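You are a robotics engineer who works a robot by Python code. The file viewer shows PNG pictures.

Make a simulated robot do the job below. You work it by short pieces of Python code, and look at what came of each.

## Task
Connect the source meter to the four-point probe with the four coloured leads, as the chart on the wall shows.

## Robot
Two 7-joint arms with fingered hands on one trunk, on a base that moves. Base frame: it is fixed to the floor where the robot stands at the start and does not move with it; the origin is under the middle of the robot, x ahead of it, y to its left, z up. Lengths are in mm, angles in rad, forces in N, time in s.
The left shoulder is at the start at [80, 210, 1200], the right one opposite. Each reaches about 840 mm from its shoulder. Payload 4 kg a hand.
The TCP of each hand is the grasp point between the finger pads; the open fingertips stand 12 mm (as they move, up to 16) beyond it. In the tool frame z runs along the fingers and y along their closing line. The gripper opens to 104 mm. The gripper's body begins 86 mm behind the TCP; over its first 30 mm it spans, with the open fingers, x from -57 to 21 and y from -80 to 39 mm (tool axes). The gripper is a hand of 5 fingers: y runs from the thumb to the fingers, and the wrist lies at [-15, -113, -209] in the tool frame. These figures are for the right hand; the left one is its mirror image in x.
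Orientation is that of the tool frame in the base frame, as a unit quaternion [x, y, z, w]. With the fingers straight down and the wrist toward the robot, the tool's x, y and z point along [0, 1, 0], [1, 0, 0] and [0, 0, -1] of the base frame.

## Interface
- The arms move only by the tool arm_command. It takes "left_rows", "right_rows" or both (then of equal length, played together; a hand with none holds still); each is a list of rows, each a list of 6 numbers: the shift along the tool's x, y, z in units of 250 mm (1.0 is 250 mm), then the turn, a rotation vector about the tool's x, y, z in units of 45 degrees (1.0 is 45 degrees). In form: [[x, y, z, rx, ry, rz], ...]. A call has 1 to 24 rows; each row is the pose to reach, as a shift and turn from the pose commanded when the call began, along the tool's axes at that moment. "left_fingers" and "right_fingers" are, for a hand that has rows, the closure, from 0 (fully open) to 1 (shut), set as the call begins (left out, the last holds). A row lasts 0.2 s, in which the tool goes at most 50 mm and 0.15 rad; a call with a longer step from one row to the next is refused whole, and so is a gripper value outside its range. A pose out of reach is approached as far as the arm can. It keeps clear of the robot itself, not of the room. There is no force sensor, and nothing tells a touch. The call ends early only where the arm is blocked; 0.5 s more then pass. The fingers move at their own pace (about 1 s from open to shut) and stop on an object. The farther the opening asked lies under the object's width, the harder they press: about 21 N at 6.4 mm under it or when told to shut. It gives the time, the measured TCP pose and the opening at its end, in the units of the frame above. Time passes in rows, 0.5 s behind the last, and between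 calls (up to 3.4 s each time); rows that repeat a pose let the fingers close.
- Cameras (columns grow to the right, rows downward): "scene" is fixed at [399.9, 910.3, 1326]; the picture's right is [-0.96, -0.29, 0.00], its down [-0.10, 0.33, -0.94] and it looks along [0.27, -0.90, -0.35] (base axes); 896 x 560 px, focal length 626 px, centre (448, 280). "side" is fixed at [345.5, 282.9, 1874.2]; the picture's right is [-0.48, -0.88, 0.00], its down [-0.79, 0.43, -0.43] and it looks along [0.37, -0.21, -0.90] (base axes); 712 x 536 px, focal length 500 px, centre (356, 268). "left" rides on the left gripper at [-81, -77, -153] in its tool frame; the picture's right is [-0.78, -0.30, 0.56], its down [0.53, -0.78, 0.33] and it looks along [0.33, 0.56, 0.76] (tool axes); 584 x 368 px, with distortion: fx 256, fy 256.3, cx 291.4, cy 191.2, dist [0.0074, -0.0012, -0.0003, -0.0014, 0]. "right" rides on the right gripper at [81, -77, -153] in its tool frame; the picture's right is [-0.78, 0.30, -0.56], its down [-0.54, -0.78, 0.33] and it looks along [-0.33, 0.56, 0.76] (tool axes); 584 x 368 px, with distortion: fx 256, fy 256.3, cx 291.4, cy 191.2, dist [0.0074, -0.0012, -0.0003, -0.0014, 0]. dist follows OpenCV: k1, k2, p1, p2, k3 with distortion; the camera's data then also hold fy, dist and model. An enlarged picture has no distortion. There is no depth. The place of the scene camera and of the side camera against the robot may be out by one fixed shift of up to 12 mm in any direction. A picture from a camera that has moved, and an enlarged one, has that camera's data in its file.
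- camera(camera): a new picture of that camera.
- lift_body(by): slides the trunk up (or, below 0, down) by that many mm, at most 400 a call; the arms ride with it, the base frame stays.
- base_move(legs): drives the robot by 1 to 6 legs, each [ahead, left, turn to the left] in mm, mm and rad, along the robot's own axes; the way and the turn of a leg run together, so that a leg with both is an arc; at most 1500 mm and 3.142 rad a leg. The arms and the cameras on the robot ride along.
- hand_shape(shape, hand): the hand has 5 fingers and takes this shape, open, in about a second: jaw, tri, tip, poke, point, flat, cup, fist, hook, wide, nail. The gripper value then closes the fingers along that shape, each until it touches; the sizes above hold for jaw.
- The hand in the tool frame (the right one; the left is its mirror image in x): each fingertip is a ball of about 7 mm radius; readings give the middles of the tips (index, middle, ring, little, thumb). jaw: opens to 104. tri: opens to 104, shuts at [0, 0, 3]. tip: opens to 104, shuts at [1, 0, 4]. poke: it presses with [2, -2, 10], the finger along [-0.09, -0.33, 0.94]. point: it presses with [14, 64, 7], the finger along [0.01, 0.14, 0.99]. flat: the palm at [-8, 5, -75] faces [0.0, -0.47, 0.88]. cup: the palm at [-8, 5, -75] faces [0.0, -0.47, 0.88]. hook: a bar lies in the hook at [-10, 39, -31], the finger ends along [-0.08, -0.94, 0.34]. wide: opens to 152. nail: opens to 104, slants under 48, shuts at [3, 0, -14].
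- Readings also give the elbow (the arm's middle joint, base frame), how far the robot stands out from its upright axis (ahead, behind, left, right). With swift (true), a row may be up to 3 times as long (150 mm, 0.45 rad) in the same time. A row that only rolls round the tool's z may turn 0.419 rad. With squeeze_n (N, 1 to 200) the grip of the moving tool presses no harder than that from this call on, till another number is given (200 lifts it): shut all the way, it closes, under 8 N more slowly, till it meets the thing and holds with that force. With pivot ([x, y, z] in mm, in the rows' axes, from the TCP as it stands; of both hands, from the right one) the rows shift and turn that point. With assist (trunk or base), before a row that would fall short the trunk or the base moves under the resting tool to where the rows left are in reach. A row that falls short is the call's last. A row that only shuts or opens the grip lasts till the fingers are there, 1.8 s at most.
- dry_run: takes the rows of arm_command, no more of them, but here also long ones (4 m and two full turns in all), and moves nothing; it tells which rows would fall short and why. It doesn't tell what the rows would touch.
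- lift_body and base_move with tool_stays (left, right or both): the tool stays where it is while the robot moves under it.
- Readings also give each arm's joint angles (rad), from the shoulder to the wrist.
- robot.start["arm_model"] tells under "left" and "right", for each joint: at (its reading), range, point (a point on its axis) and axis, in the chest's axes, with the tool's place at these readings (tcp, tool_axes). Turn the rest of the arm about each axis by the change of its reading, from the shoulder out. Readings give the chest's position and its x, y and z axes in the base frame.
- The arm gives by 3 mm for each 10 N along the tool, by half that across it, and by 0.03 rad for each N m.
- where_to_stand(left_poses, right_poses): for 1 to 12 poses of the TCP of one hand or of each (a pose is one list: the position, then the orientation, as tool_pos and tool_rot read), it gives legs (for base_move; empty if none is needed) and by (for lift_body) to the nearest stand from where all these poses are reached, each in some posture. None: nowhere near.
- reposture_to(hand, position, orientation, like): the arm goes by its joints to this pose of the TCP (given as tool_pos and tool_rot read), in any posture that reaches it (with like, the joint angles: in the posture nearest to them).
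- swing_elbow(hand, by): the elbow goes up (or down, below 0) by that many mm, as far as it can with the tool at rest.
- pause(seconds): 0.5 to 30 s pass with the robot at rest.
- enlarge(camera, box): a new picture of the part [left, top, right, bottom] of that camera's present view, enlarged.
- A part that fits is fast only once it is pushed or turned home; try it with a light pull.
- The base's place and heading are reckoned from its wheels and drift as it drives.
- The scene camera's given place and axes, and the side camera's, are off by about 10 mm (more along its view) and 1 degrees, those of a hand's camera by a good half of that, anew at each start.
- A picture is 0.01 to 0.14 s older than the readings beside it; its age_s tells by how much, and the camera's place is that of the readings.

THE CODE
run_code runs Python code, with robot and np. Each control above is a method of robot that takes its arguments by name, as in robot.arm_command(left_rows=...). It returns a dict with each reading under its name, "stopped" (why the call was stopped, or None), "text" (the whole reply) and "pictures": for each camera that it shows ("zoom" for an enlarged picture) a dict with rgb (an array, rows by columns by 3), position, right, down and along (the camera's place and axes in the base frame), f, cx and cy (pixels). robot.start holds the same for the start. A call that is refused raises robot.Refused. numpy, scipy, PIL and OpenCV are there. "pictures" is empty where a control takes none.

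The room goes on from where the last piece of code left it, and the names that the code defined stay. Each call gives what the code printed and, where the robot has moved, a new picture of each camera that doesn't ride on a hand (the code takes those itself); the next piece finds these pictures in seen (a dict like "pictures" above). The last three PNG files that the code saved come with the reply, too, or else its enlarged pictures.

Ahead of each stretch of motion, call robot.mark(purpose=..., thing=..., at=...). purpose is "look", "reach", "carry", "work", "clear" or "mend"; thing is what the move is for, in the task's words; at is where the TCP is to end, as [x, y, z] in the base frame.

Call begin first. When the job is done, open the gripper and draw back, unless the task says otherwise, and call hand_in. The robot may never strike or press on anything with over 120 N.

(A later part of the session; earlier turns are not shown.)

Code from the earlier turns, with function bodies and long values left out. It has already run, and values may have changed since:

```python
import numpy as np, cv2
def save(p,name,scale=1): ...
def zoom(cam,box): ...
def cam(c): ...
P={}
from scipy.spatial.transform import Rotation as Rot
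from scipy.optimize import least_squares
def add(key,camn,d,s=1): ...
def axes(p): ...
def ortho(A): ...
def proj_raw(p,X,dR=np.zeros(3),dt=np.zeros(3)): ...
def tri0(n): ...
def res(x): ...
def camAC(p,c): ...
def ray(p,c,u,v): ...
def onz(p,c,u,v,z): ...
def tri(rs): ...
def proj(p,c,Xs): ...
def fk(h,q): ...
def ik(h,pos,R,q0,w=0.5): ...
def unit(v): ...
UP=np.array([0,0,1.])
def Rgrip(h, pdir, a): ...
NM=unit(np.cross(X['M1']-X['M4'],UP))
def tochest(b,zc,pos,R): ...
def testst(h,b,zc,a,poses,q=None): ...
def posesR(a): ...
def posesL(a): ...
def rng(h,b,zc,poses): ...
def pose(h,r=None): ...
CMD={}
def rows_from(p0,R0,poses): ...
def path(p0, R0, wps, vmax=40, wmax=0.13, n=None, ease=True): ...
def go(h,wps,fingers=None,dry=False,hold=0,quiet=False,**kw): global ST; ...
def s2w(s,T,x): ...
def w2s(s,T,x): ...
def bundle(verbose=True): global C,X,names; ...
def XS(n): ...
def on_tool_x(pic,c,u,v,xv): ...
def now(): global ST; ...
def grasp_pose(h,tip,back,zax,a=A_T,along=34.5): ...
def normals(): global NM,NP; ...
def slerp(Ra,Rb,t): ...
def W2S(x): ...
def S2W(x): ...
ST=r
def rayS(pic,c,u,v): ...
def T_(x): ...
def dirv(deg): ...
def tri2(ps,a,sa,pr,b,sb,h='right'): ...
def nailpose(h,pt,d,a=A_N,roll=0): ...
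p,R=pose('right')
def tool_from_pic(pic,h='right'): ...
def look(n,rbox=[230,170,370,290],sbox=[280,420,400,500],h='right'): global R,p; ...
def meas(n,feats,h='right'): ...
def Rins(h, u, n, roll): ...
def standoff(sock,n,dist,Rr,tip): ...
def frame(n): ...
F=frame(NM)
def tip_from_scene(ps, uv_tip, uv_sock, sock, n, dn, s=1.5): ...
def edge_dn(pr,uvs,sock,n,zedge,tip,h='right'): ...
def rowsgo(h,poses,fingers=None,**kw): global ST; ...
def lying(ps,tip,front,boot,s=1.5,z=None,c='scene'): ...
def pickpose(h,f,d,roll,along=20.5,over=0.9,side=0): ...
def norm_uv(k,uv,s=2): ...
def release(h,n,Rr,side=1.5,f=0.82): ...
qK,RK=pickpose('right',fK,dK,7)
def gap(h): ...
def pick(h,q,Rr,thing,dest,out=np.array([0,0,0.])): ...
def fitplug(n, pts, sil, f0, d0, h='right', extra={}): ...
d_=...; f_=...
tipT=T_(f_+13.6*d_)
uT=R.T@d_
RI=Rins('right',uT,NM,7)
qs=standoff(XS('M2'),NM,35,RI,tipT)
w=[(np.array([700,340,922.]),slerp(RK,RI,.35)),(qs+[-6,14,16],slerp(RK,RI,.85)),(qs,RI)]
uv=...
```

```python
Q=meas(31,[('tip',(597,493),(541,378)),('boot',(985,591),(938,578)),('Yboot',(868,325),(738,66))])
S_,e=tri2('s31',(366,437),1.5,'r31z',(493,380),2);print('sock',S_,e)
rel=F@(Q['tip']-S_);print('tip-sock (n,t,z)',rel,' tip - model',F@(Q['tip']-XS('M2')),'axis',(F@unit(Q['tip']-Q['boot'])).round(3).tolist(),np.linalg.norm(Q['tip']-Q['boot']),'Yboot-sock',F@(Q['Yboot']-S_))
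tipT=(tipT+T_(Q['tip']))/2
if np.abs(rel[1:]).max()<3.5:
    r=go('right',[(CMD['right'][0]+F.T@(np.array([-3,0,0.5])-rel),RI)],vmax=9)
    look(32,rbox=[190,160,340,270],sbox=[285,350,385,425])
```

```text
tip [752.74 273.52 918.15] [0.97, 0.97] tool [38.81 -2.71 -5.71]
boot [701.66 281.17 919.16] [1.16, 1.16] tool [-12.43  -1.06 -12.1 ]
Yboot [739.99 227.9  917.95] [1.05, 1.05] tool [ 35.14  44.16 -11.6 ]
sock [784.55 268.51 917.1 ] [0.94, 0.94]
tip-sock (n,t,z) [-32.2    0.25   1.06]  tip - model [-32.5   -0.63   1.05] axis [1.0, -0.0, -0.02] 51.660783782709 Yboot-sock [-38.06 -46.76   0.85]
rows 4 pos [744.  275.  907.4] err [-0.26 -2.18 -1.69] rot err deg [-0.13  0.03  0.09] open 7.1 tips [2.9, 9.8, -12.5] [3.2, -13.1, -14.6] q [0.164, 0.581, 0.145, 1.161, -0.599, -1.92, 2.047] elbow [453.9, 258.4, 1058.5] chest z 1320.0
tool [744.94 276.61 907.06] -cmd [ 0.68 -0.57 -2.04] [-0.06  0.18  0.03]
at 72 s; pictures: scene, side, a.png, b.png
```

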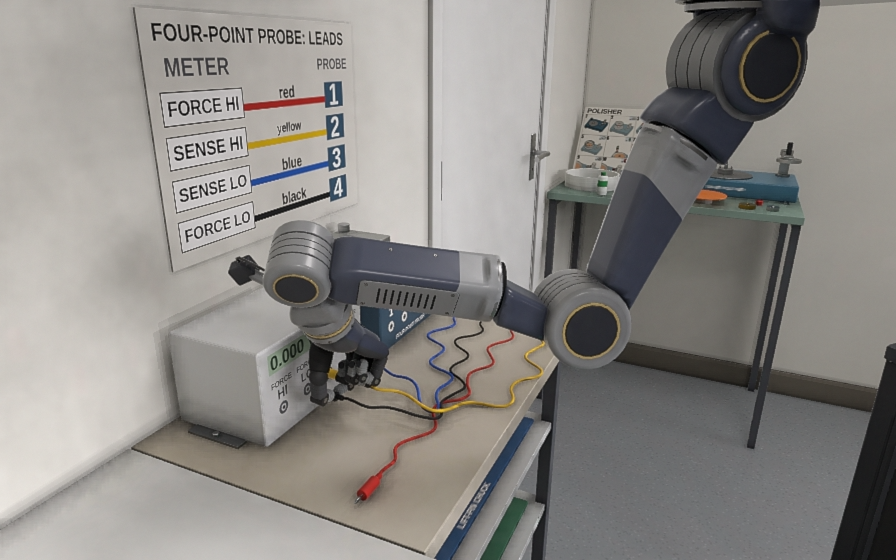

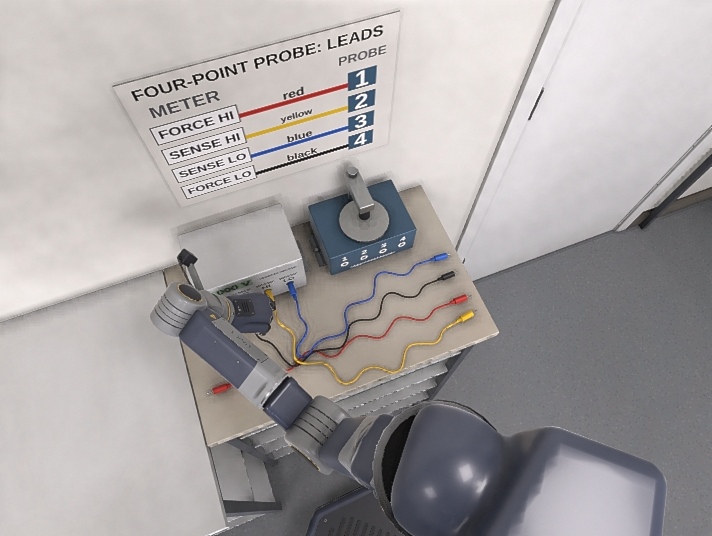

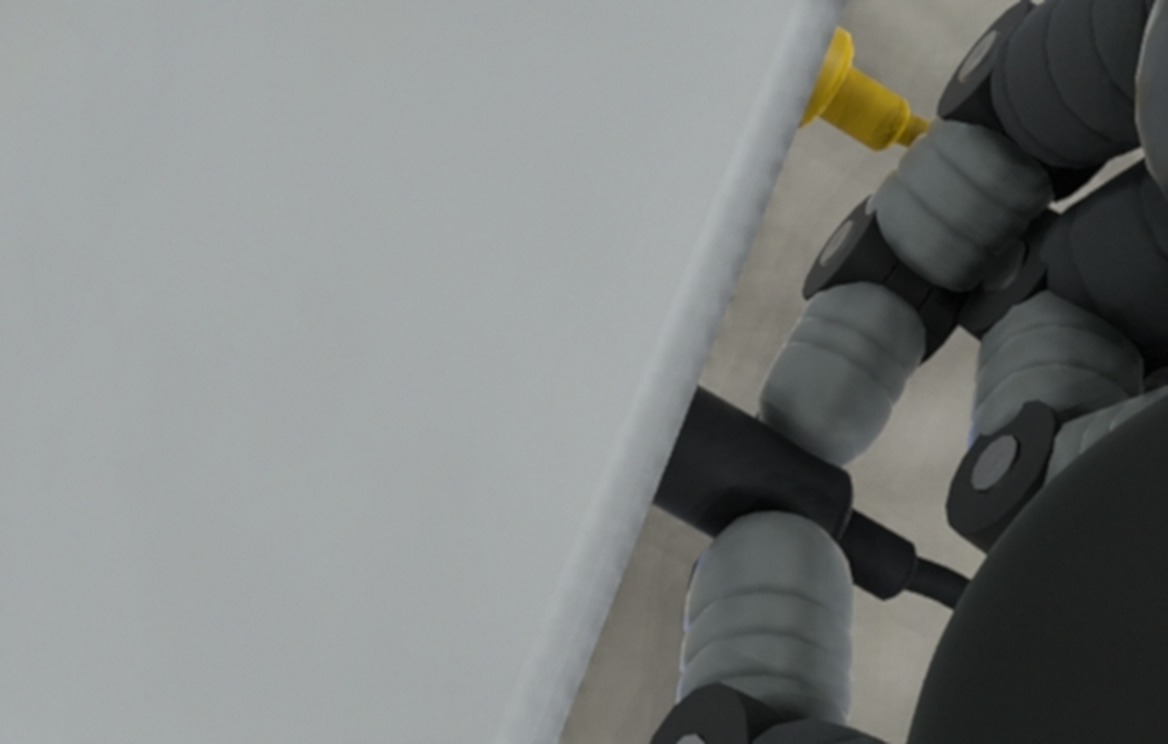

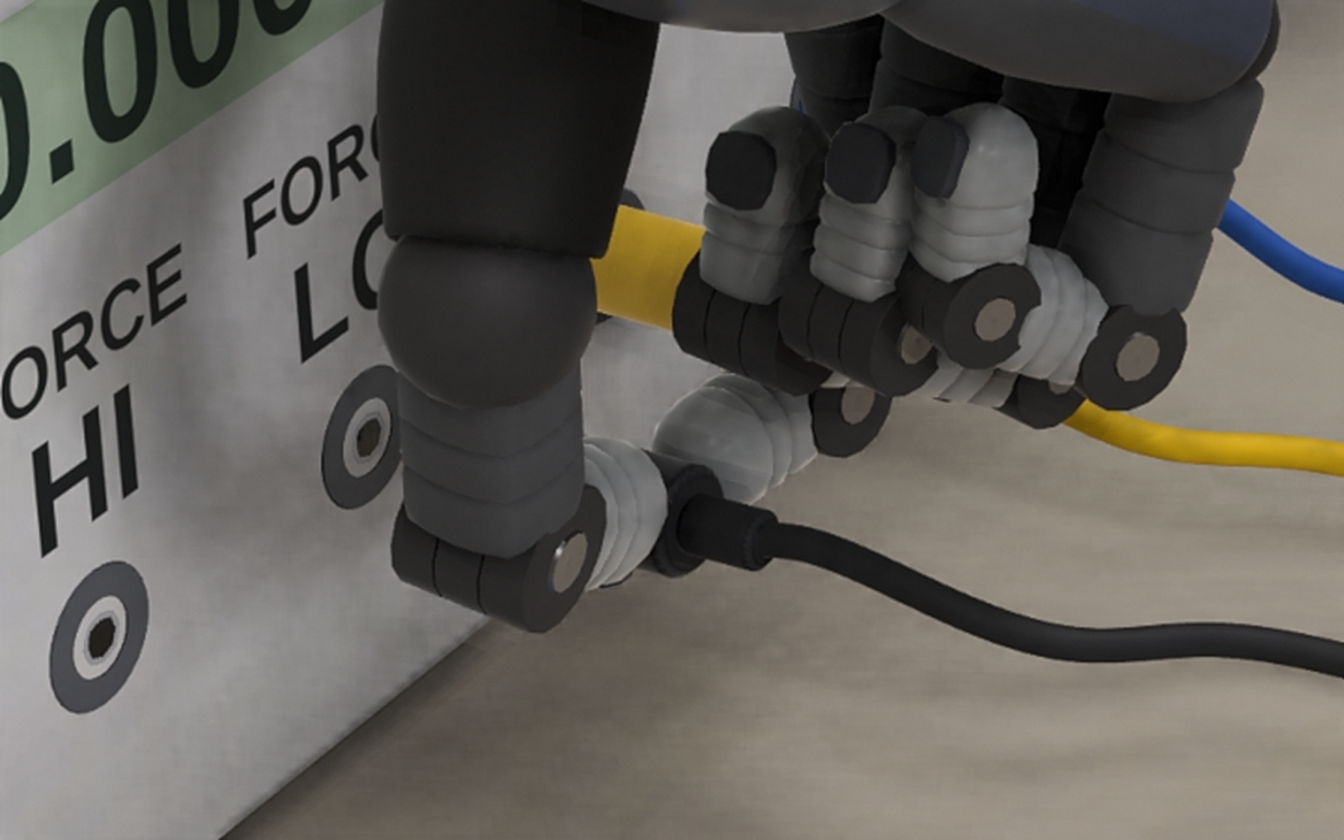

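```python
b2,e=tri2('s32',(764,541),1.5,'r32',(905,572),2);y2,e2=tri([rayS(P['s31'],'scene',868/1.5,325/1.5),rayS(P['r32'],'right',898/2,126/2)])
mv=F@((b2-y2)-(Q['boot']-Q['Yboot']));print(e,e2,'moved',mv,'tip now',rel+mv)
print(norm_uv('r31',(938,578)),norm_uv('r32',(905,572)))
for k,pts in (('r31',[(690,387),(800,443),(632,488),(762,553)]),('r32',[(699,386),(758,419),(655,503),(712,537)])): print(k,[norm_uv(k,u) for u in pts])
print(edge_dn('r32',[(849,0),(697,386),(566,743)],XS('M2'),NM,1000.5,tipT))
im=P['s32']['rgb'][250:340,210:310];save(np.clip((im.astype(float)-25)*3,0,255).astype(np.uint8),'a.png',8)
```

```text
[0.04, 0.04] [0.0, 0.0] moved [28.23  1.36 -0.2 ] tip now [-3.97  1.61  0.85]
[16.27 40.57] [16.51 41.61]
r31 [array([-14.92,  16.55]), array([-1.08, 23.59]), array([-22.21,  29.25]), array([-5.86, 37.43])]
r32 [array([-7.24, 20.17]), array([-0.44, 23.98]), array([-12.31,  33.66]), array([-5.74, 37.58])]
[-4.12, -4.14, -3.72]
at 72 s; pictures: a.png
```

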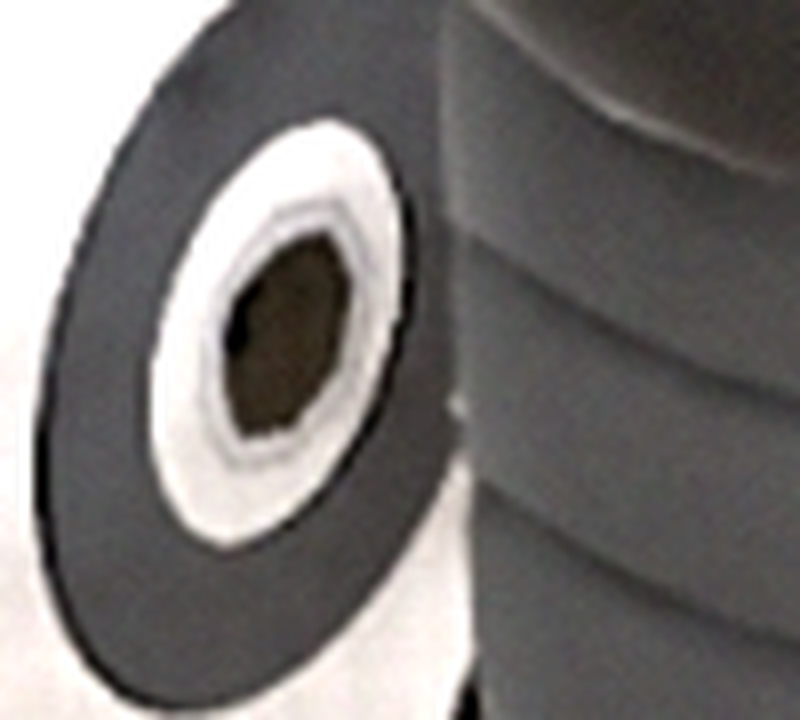

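```python
ims=[zoom('scene',[300,381,324,396]) for i in range(5)];P['s32z']=ims[0]
im=np.mean([i['rgb'].astype(float) for i in ims],0);print(im.shape,ims[0]['f'])
save(np.clip((im-45)*6,0,255).astype(np.uint8),'a.png',1.5)
P['r32z']=zoom('right',[250,190,330,260]);save(np.clip((P['r32z']['rgb'].astype(float))*2.0,0,255).astype(np.uint8),'b.png',2)
```

```text
(560, 896, 3) 10017.6
at 72 s; pictures: a.png, b.png
```

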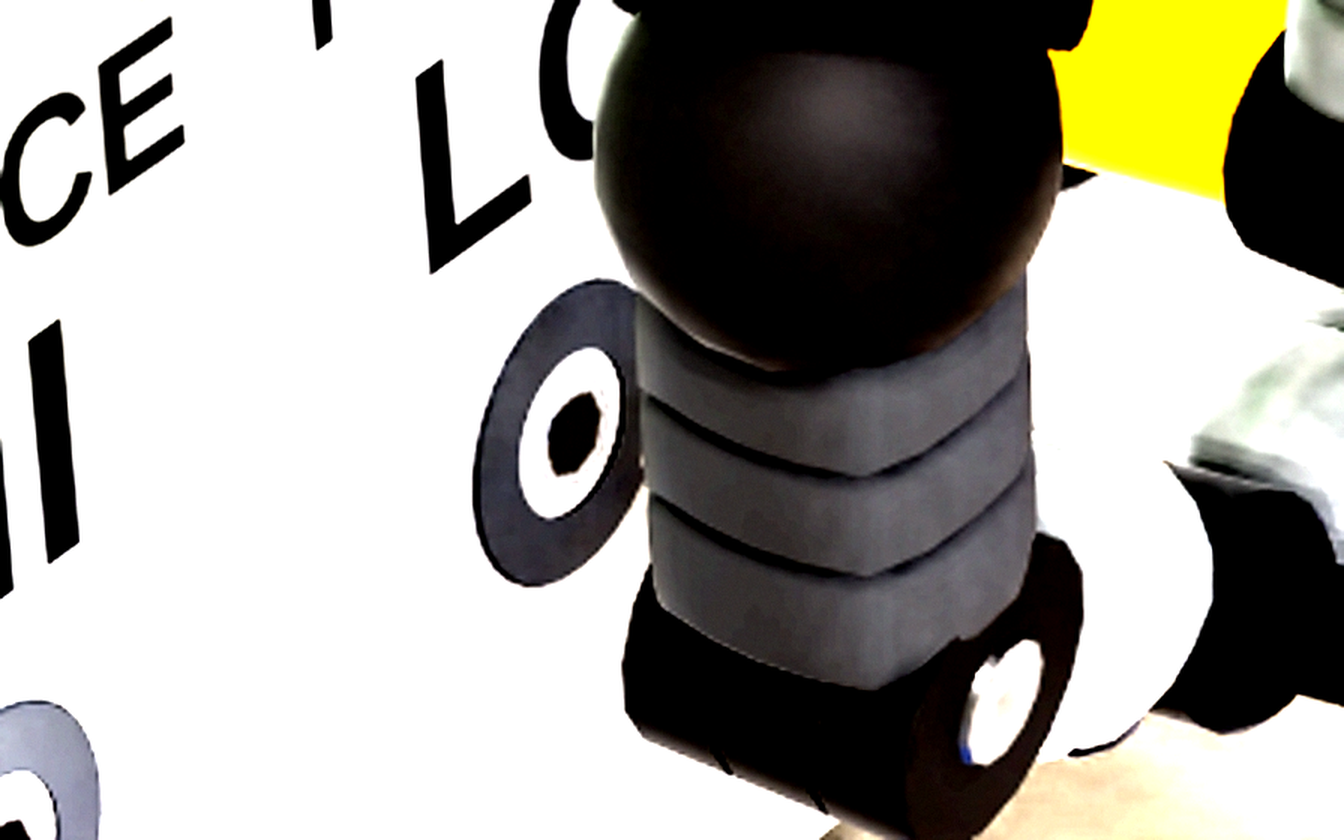

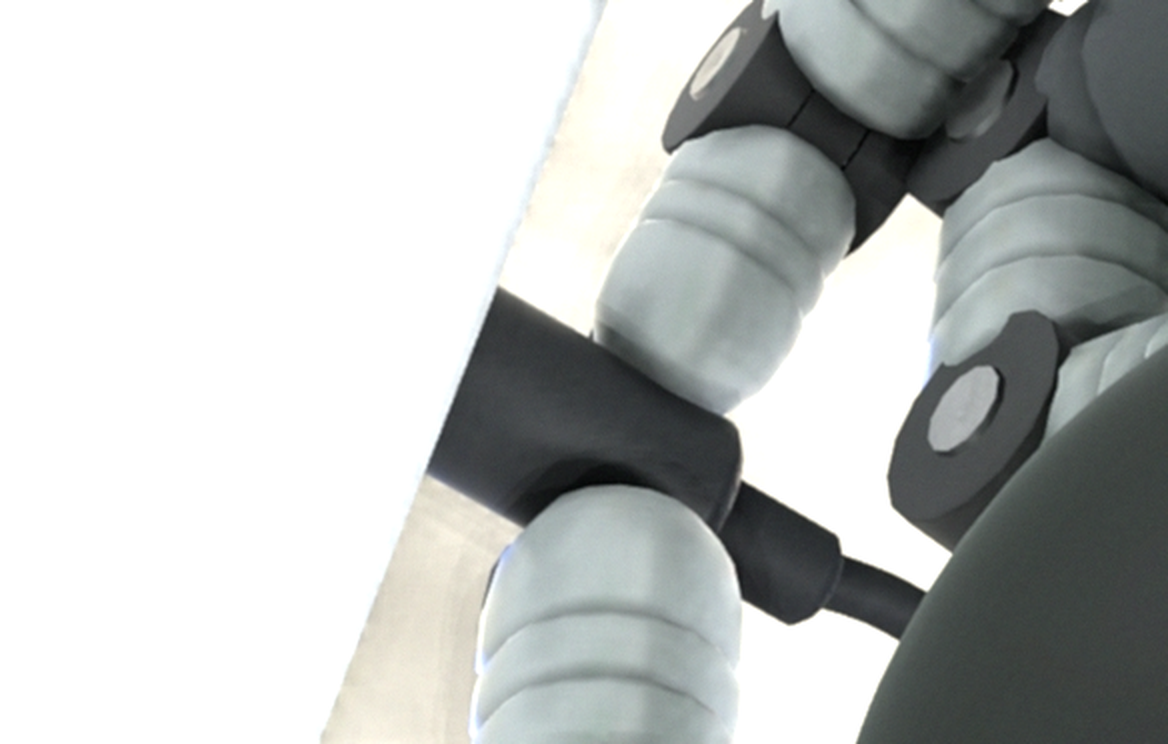

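```python
for dn in (-3,-3.5,-4,-4.5,-5): print(tip_from_scene('s32z',(640,461),(571,433),XS('M2'),NM,dn))
P['r32b']=P['r32z'];P['s32b']=P['s32']
f_,d_=fitplug('32b',{'s':dict(tip=(399.5,450),boot=(764,541)),'r':dict(boot=(822,585))},{'r':[(498,286),(590,338),(716,412),(428,474),(524,527)]},XS('M2')-18*NM,NM)
Sq=y2+(S_-Q['Yboot']);print('tip-sock',F@(f_+13.6*d_-Sq),'axis',(F@d_).round(3).tolist())
```

```text
[-3.   -1.86 -1.93]
[-3.5  -1.22 -1.48]
[-4.   -0.59 -1.02]
[-4.5   0.04 -0.57]
[-5.    0.67 -0.12]
fit rms 0.19 r 6.42 front [768.08 271.3  916.29] dir [0.977, -0.206, -0.057] tool tip [37.96  0.35 -4.84] u [0.988, 0.032, 0.152]
tip-sock [-3.66 -1.19 -1.  ] axis [0.997, -0.059, -0.057]
at 72 s; pictures: none, as the robot has not moved
```

```python
def square(h,Rcmd,d,n):
    ax=np.cross(d,n);return Rot.from_rotvec(unit(ax)*np.arcsin(np.linalg.norm(ax))).as_matrix()@Rcmd
tipT=T_(f_+13.6*d_)
RI2=square('right',RI,d_,NM);tp=CMD['right'][0]+RI@tipT+F.T@[0.5,0.9,1.0];RI=RI2
r=go('right',[(tp-RI@tipT,RI)],fingers=1.0,squeeze_n=10,n=2)
look(33,rbox=[250,150,340,260],sbox=[285,350,385,425])
```

```text
rows 2 pos [743.6 275.3 906.8] err [-1.41 -0.47 -1.2 ] rot err deg [0.35 0.29 0.01] open 6.3 tips [5.0, 9.4, -13.0] [3.0, -11.8, -15.2] q [0.157, 0.529, 0.126, 1.229, -0.606, -1.873, 2.026] elbow [440.1, 251.4, 1051.6] chest z 1320.0
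tool [742.78 276.67 907.46] -cmd [-2.23  0.89 -0.53] [ 0.32  0.37 -0.  ]
at 73 s; pictures: scene, side, a.png, b.png
```

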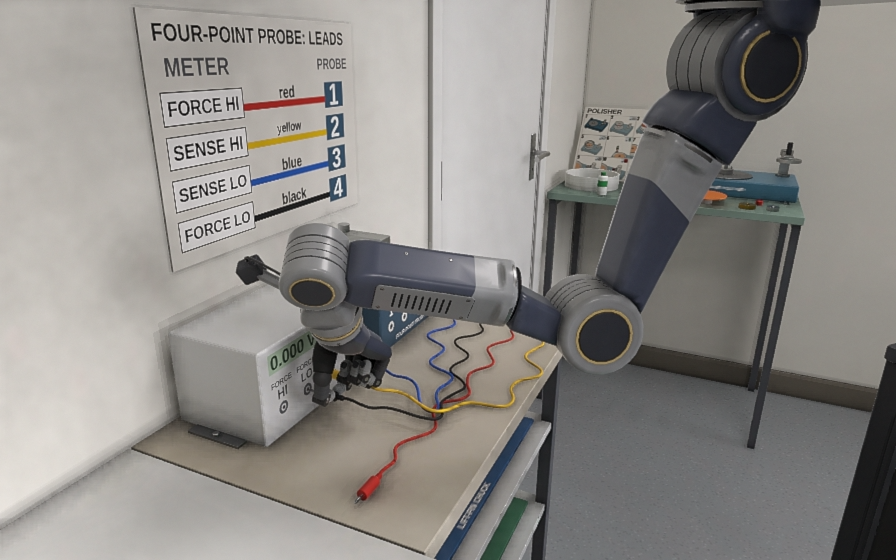

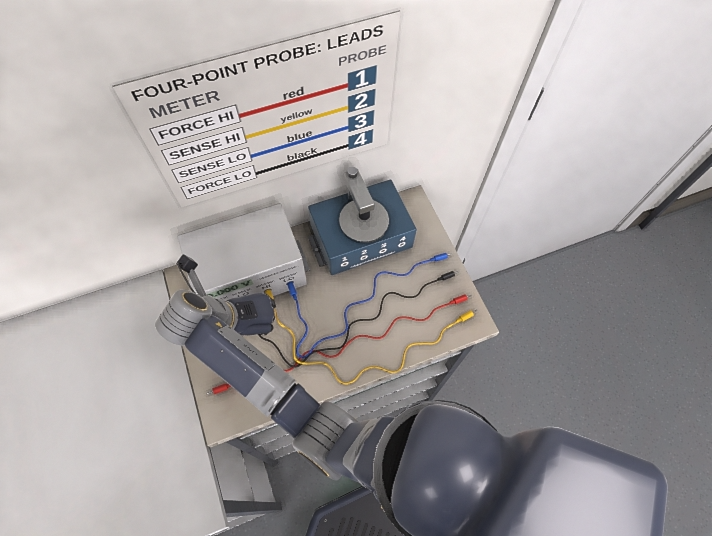

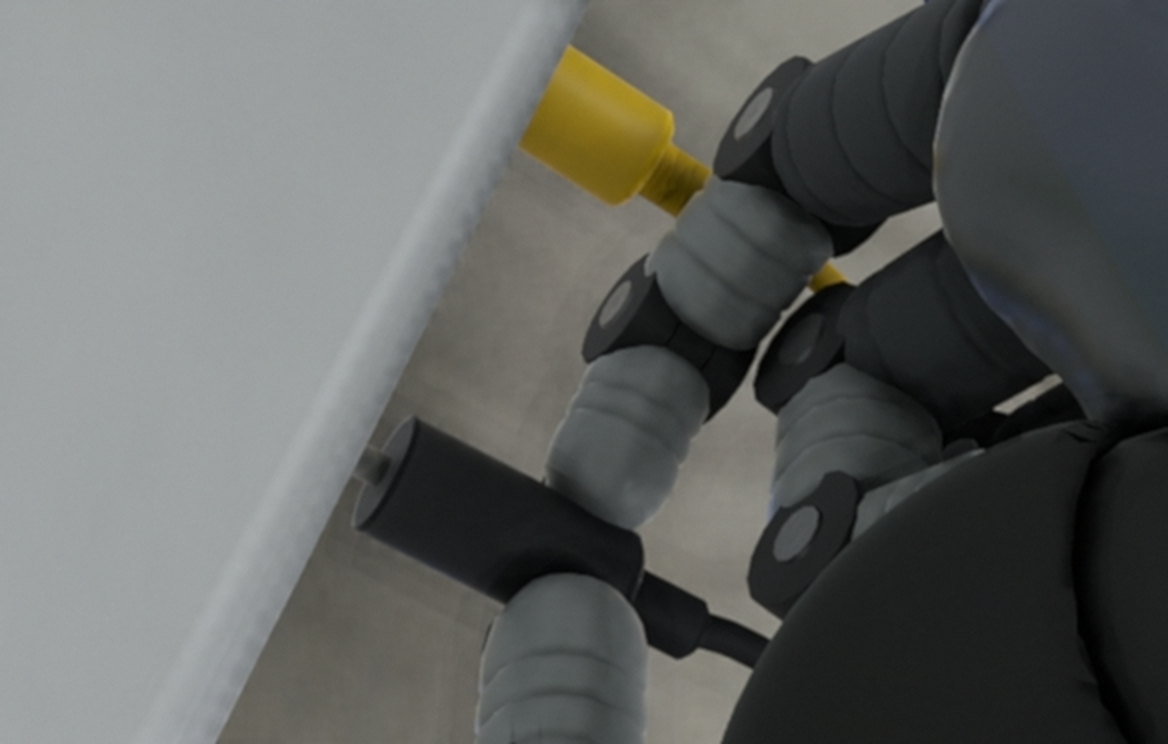

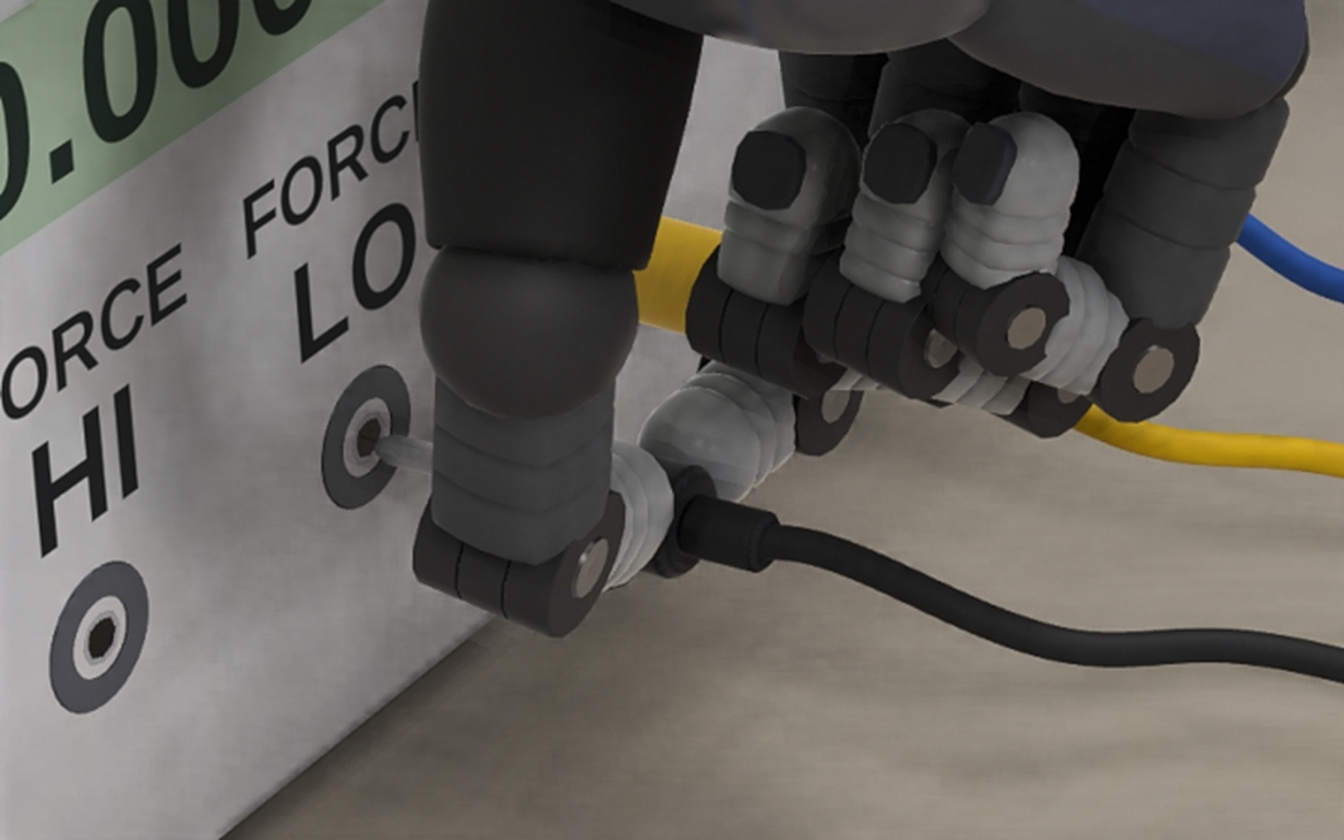

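```python
f_,d_=fitplug(33,{'s':dict(tip=(375,446),boot=(765,542)),'r':dict(front=(384,472),boot=(696,633))},{'r':[(420,419),(542,482),(635,530),(360,530),(500,603)]},XS('M2')-18*NM,NM)
print('tip-model',F@(f_+13.6*d_-XS('M2')),'axis',(F@d_).round(3).tolist())
for dn in (-2,-2.5,-3,-3.5,-4): print(tip_from_scene('s33',(375,446),(366,437),XS('M2'),NM,dn))
print(edge_dn('r33',[(591,0),(369,444),(217,743)],XS('M2'),NM,1000.5,T_(f_+13.6*d_)))
o,d=rayS(P['r33'],'right',654/2,166/2);yr=o+d*(917.6-o[2])/d[2];print('Y rear - model M3',F@(yr-XS('M3')))
```

```text
fit rms 1.36 r 6.43 front [767.84 273.51 918.12] dir [0.994, -0.105, 0.003] tool tip [40.02 -1.32 -4.61] u [0.989, -0.012, 0.15]
tip-model [-3.98  2.19  1.06] axis [0.999, 0.043, 0.003]
[-2.    1.01 -0.16]
[-2.5   1.64  0.29]
[-3.    2.27  0.74]
[-3.5   2.89  1.19]
[-4.    3.52  1.64]
[-1.35, -1.18, -1.2]
Y rear - model M3 [-31.77   0.91   0.44]
at 73 s; pictures: none, as the robot has not moved
```

```python
def onzS(k,uv,z,h='right',s=2):
    o,d=rayS(P[k],h,uv[0]/s,uv[1]/s);return o+d*(z-o[2])/d[2]
def relfit(n,sockname,nrm,pts,sil,nb=None,edge=None,sock_s=None,sock_r=None,h='right',zedge=1000.5):
    # plug pose in the socket frame, hand camera's place free; nb=(socket name,{name:uv},[outline uv]) a seated neighbour
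    Fm=frame(nrm);S=XS(sockname);AX={'tip':13.6,'front':0,'rear':-28,'boot':-38.6}
    def rr(c,uv):
        s={'s':1.5,'r':2,'d':1.5}[c];return rayS(P[c+str(n)],{'s':'scene','r':h,'d':'side'}[c],uv[0]/s,uv[1]/s)
    so=np.zeros(3)
    if sock_s is not None:
        a,v=rr('s',sock_s);so=(S-a)-v*((S-a)@v)
    def res(x):
        d=unit(Fm.T@[1,x[3],x[4]]);f=S+Fm.T@x[:3]-13.6*d;off={'r':x[5:8],'s':so,'d':np.zeros(3)};o=[]
        def pt(c,uv,q,dd,w=.3):
            a,v=rr(c,uv);a=a+off[c];e=(q-a)-v*((q-a)@v);return list((e-0.4*dd*(e@dd))/w)
        def sl(c,uv,f,d,w=.15):
            a,v=rr(c,uv);a=a+off[c];return (abs((a-f)@unit(np.cross(v,d)))-6.43)/w
        for c in pts:
            for nm,uv in pts[c].items(): o+=pt(c,uv,f+AX[nm]*d,d)
        for c in sil: o+=[sl(c,uv,f,d) for uv in sil[c]]
        if nb:
            fn=XS(nb[0])-0.3*nrm
            for nm,uv in nb[1].items(): o+=pt('r',uv,fn+AX[nm]*nrm,nrm,.6)
            o+=[sl('r',uv,fn,nrm,.5) for uv in nb[2]]
        if sock_r is not None: o+=pt('r',sock_r,S,np.zeros(3),.25)
        for uv in (edge or []):
            a,v=rr('r',uv);a=a+off['r'];o.append(((a+v*(zedge-a[2])/v[2]-S)@nrm-0.3)/.6)
        return np.r_[o,x[5:8]/1.3]
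    s=least_squares(res,np.r_[-5,0,0,0,0,0,0,0.]);x=s.x;d=unit(Fm.T@[1,x[3],x[4]])
    cov=np.linalg.inv(s.jac.T@s.jac);tt=R.T@(S+Fm.T@x[:3]-(p+x[5:8]))
    print('rms',np.sqrt(np.mean(s.fun**2)).round(2),'tip (n,t,z)',x[:3],'+-',np.sqrt(np.diag(cov))[:3],'yaw,pitch deg',np.degrees(x[3:5]),'cam off',x[5:8],'tool tip',tt,'u',(R.T@d).round(3).tolist());return x[:3],d,tt
rel,d_,tipT=relfit(33,'M2',NM,{'s':dict(tip=(375,446),boot=(765,542)),'r':dict(front=(384,472),boot=(696,633))},{'r':[(420,419),(542,482),(635,530),(360,530),(500,603)]},nb=('M3',dict(rear=(652,166)),[(570,45),(665,108),(521,148),(608,203)]),edge=[(591,0),(369,444),(217,743)],sock_s=(366,437))
```

```text
rms 0.62 tip (n,t,z) [-2.38  1.42  0.2 ] +- [0.35 0.47 0.5 ] yaw,pitch deg [2.6  0.47] cam off [ 3.05 -0.77  0.19] tool tip [38.35 -0.78 -3.87] u [0.989, -0.015, 0.145]
at 73 s; pictures: none, as the robot has not moved
```

```python
def feed(h,rel,d,tt,nrm,depth=6,sq=10):
    global RI
    Fm=frame(nrm);c0,R0=CMD[h];R1_=square(h,R0,d,nrm);tp=c0+R0@tt-Fm.T@rel;RI=R1_
    ds=[rel[0]+0.3*(-rel[0])*.5,rel[0]*0.45,0.6,depth*.55,depth] if rel[0]>-5 else None
    return rowsgo(h,[(tp+x*nrm-RI@tt,RI) for x in ds],squeeze_n=sq)
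robot.mark(purpose='work',thing='press the black plug into FORCE LO',at=[float(x) for x in CMD['right'][0]+17*NM])
feed('right',rel+[0,-0.1,-0.1],d_,tipT,NM)
look(34,rbox=[250,150,340,260],sbox=[285,350,385,425])
```

```text
pos [751.9, 274.6, 907.7] err [-1.37 -0.31 -0.5 ] open 6.0 tips [5.0, 9.4, -13.0] [3.0, -11.8, -15.2]
tool [750.6  274.51 907.21] -cmd [-2.68 -0.4  -0.98] [ 0.16 -0.04  0.06]
at 74 s; pictures: scene, side, a.png, b.png
```

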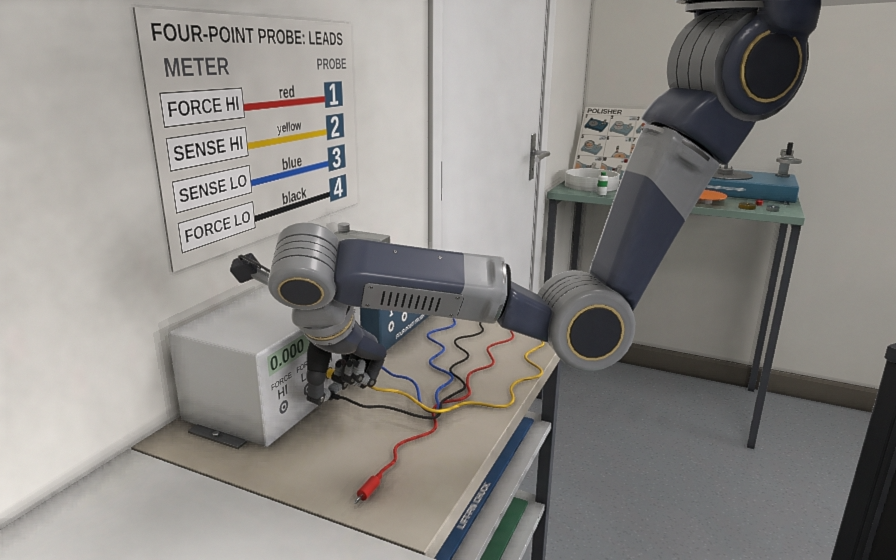

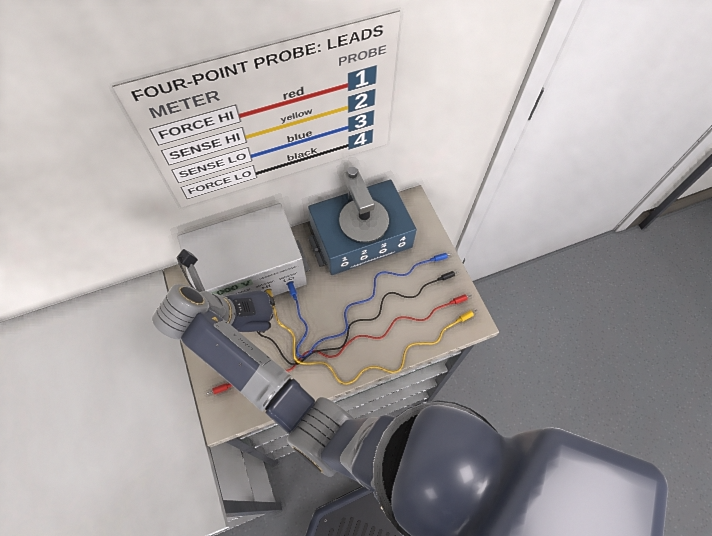

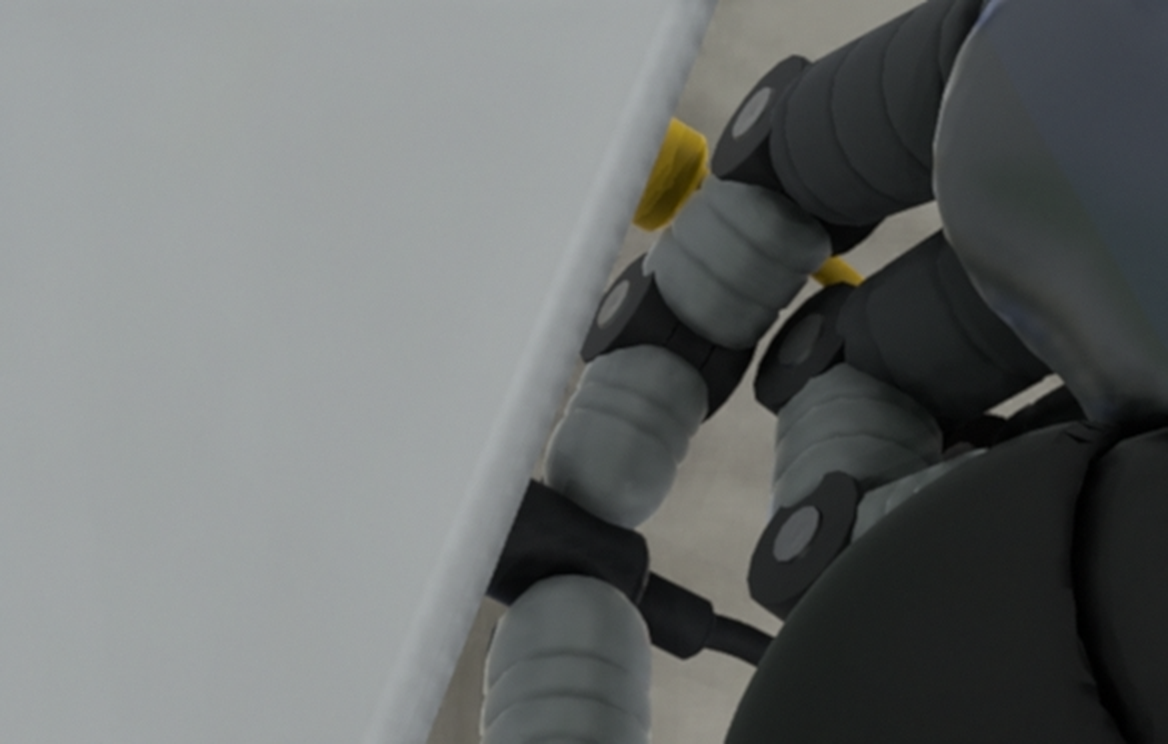

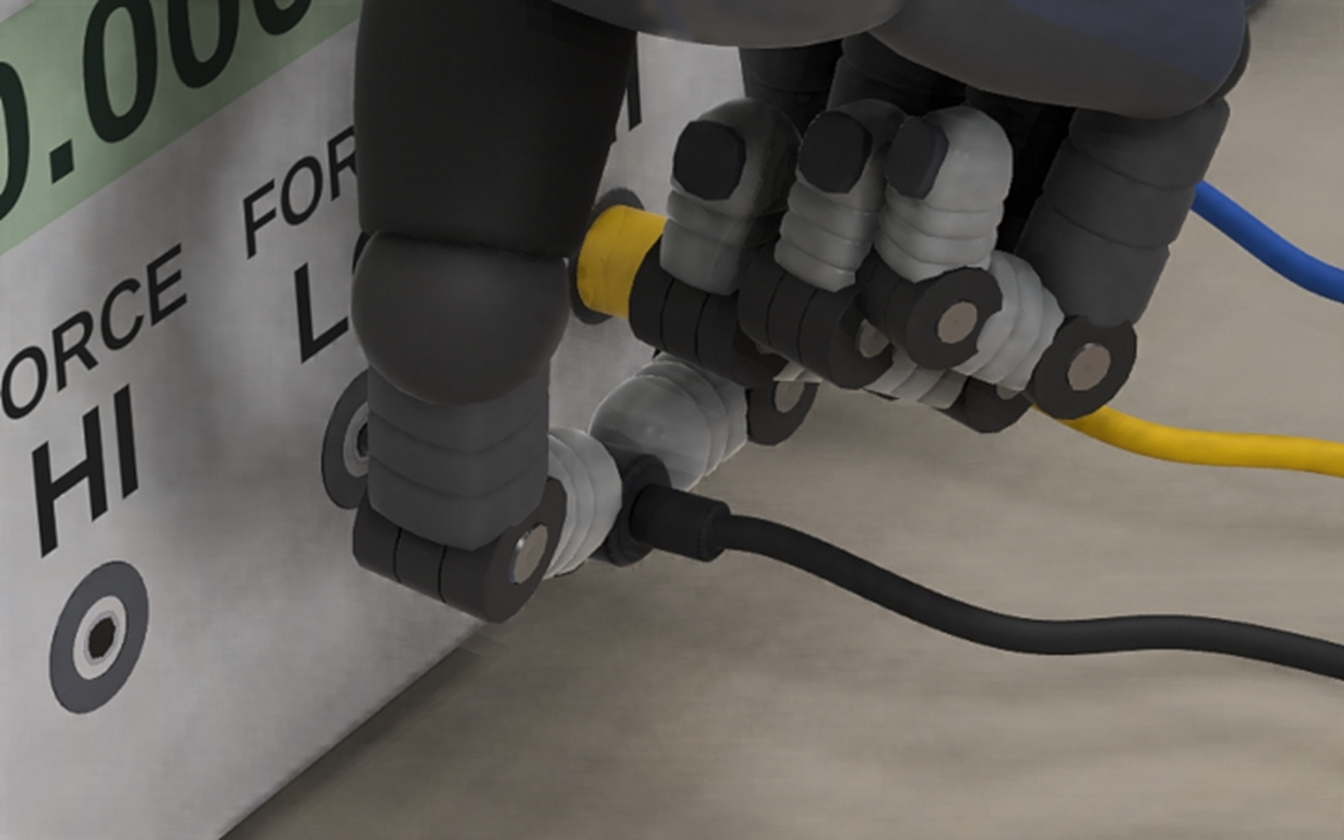

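```python
def press(h,nrm,total=18.3,back=11):
    c0,R0=CMD[h];ds=list(np.linspace(2,total,8))+[total,total-3.5,total-7,total-9.5,total-back]
    return rowsgo(h,[(c0+d*nrm,R0) for d in ds],fingers=1.0,squeeze_n=20)
press('right',NM)
look(35,rbox=[250,150,340,260],sbox=[285,350,385,425])
print(proj(P['s35'],'scene',S2W(XS('M2')-37.3*NM))*1.5)
P['s36']=zoom('scene',[335,450,415,510]);save(P['s36'],'c.png',1.5)
```

```text
pos [762.5, 272.8, 906.7] err [ 2.01 -1.03 -1.5 ] open 4.9 tips [3.9, 9.0, -13.2] [3.0, -11.8, -15.2]
tool [762.35 274.32 907.05] -cmd [ 1.86  0.49 -1.15] [ 0.24 -0.14  0.15]
[[637.28 508.82]]
at 77 s; pictures: scene, side, a.png, b.png, c.png
```

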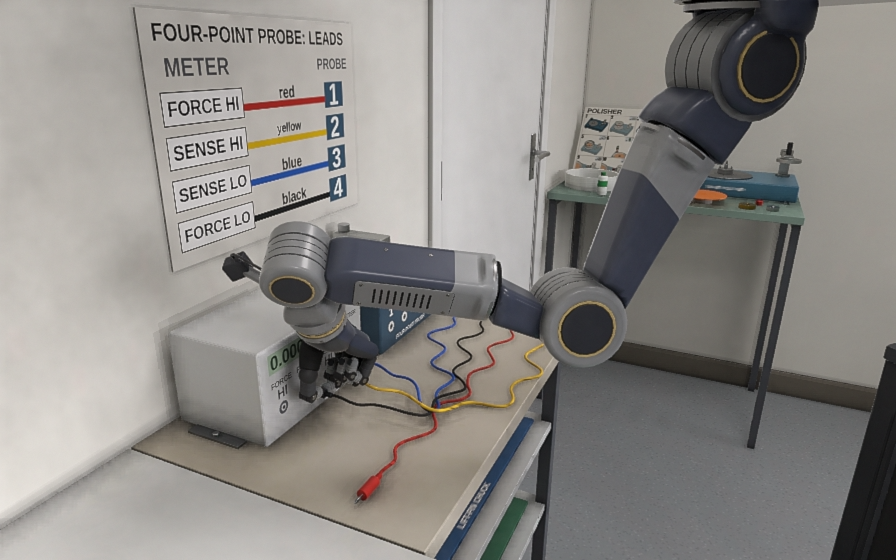

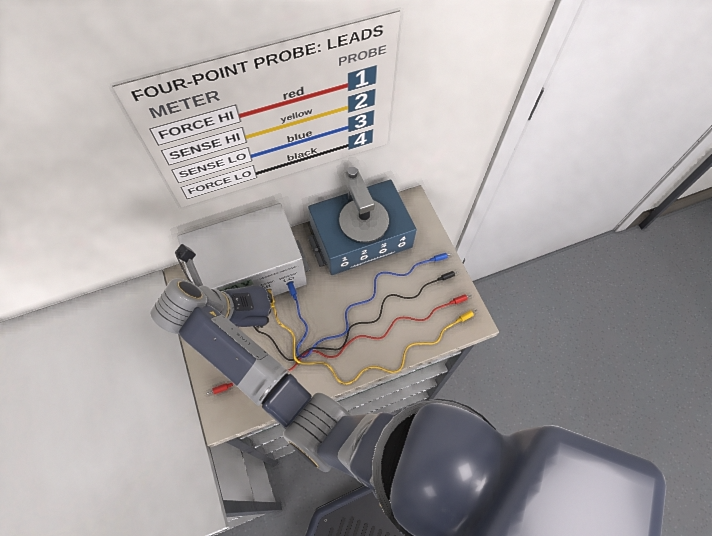

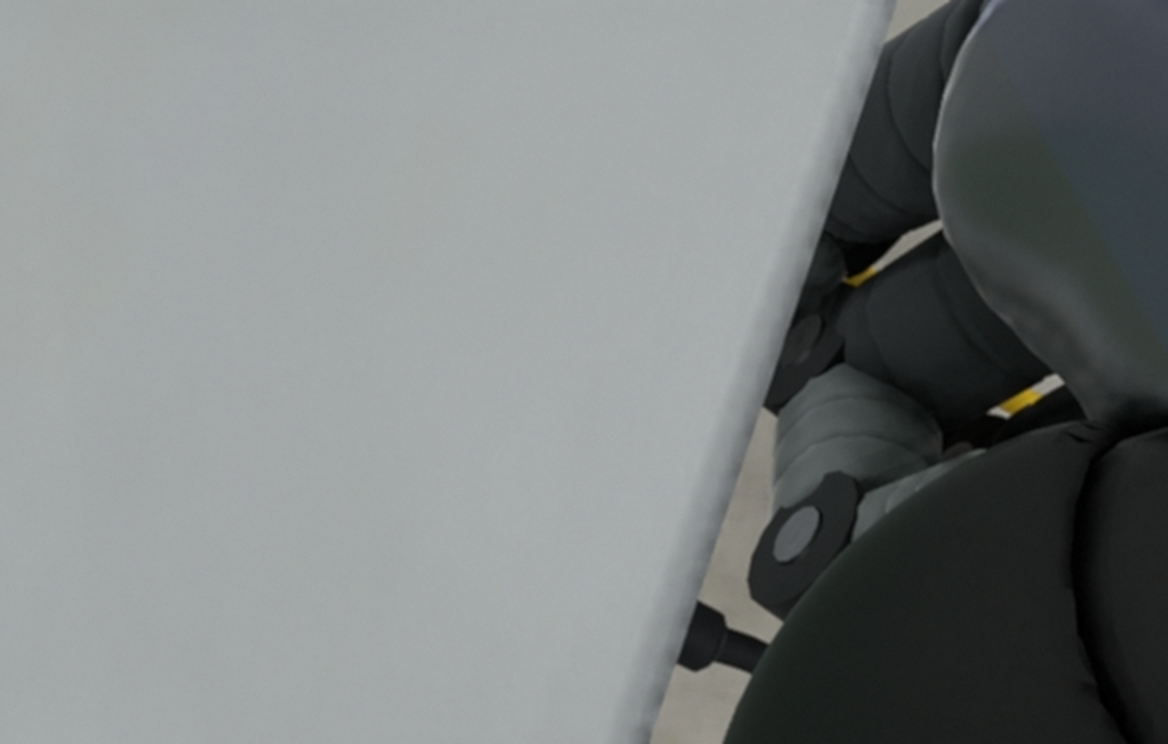

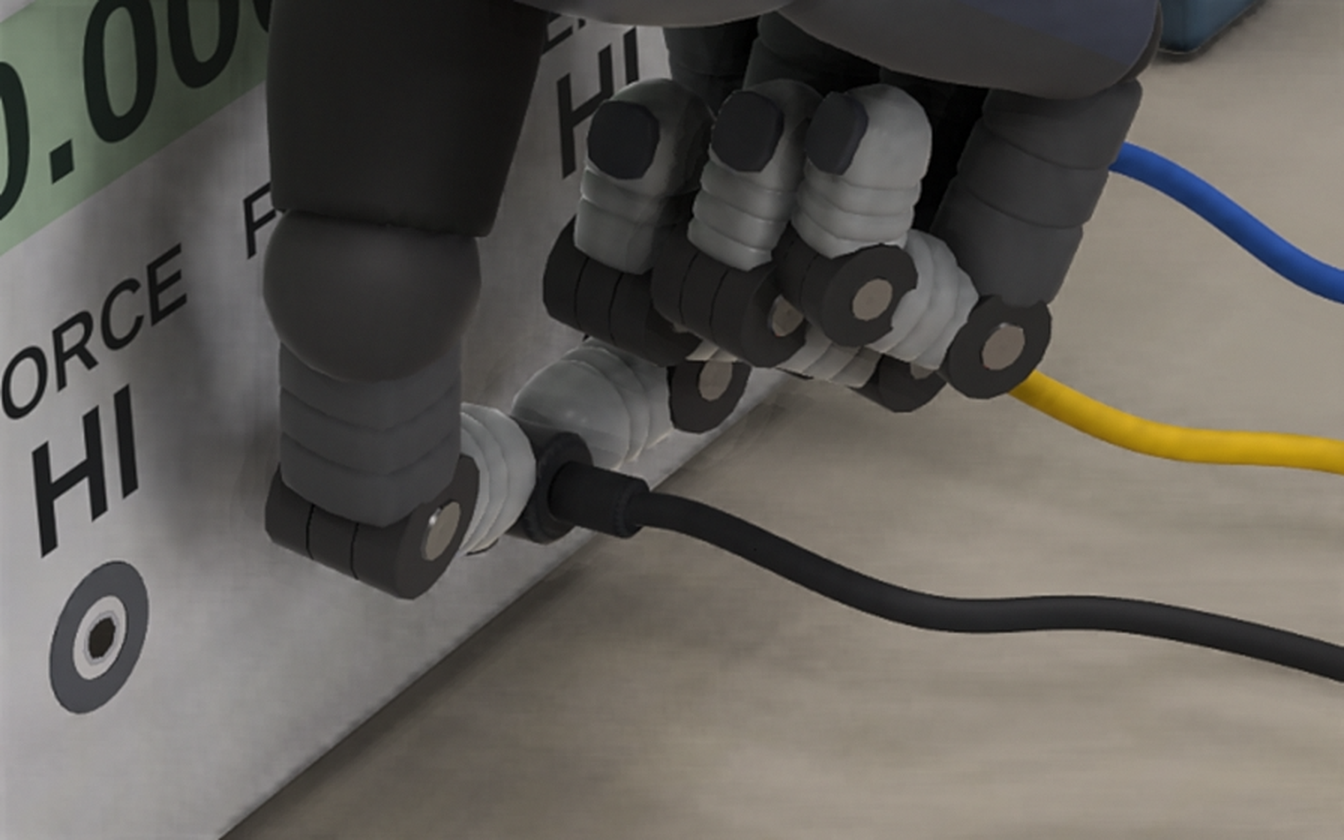

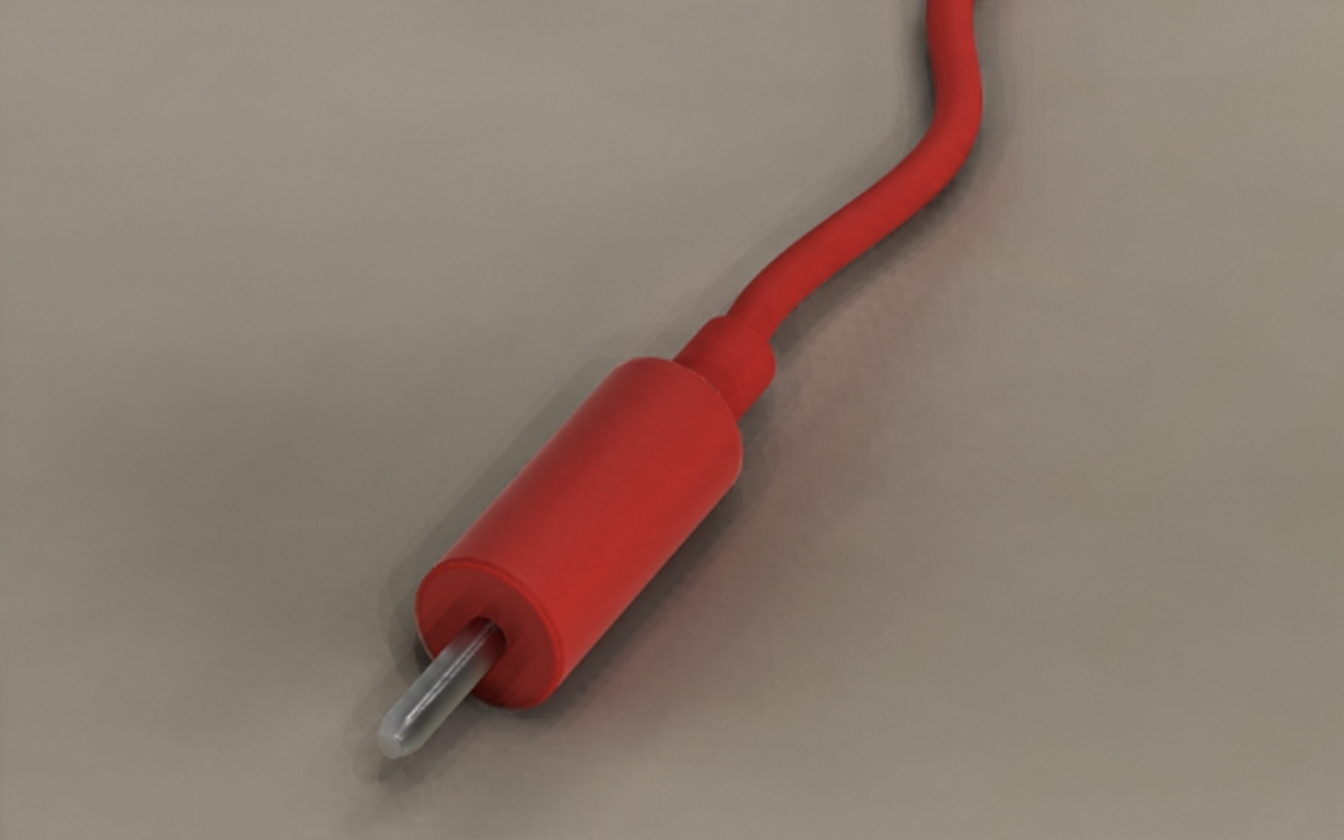

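```python
fR,dR=lying('s36',(390,750),(488,635),(742,343))
qR,RR_=pickpose('right',fR,dR,3)
robot.mark(purpose='clear',thing='let go of the black plug',at=[float(x) for x in CMD['right'][0]+[-16,2,29]])
release('right',NM,RI)
robot.mark(purpose='reach',thing='red lead, meter end',at=[float(x) for x in qR])
w=[(np.array([700,320,940.]),slerp(RI,RR_,.45)),(qR+[3,-6,38],slerp(RI,RR_,.97)),(qR+[0,0,16],RR_)]
r=go('right',w,vmax=35,fingers=0.78)
look(37,sbox=[310,435,430,520])
```

```text
front [651.54 404.99 886.1 ] dir 82.3 len 52.5
pos [745.4, 276.8, 934.7] err [ 0.49 -0.87 -2.68] open 18.7 tips [3.6, 17.8, -13.7] [2.1, -17.2, -15.8]
rows 15 pos [649.2 382.1 890.1] err [ 0.92 -0.76 -0.38] rot err deg [-0.12 -0.01  0.21] open 21.6 tips [2.5, 18.5, -13.5] [2.0, -18.9, -14.9] q [0.108, 0.024, -0.099, 1.756, -0.356, -1.288, 0.862] elbow [316.8, 170.6, 1021.3] chest z 1320.6
tool [647.8  382.75 888.04] -cmd [-0.48 -0.11 -2.44] [-0.2   0.08 -0.01]
at 82 s; pictures: scene, side, a.png, b.png
```

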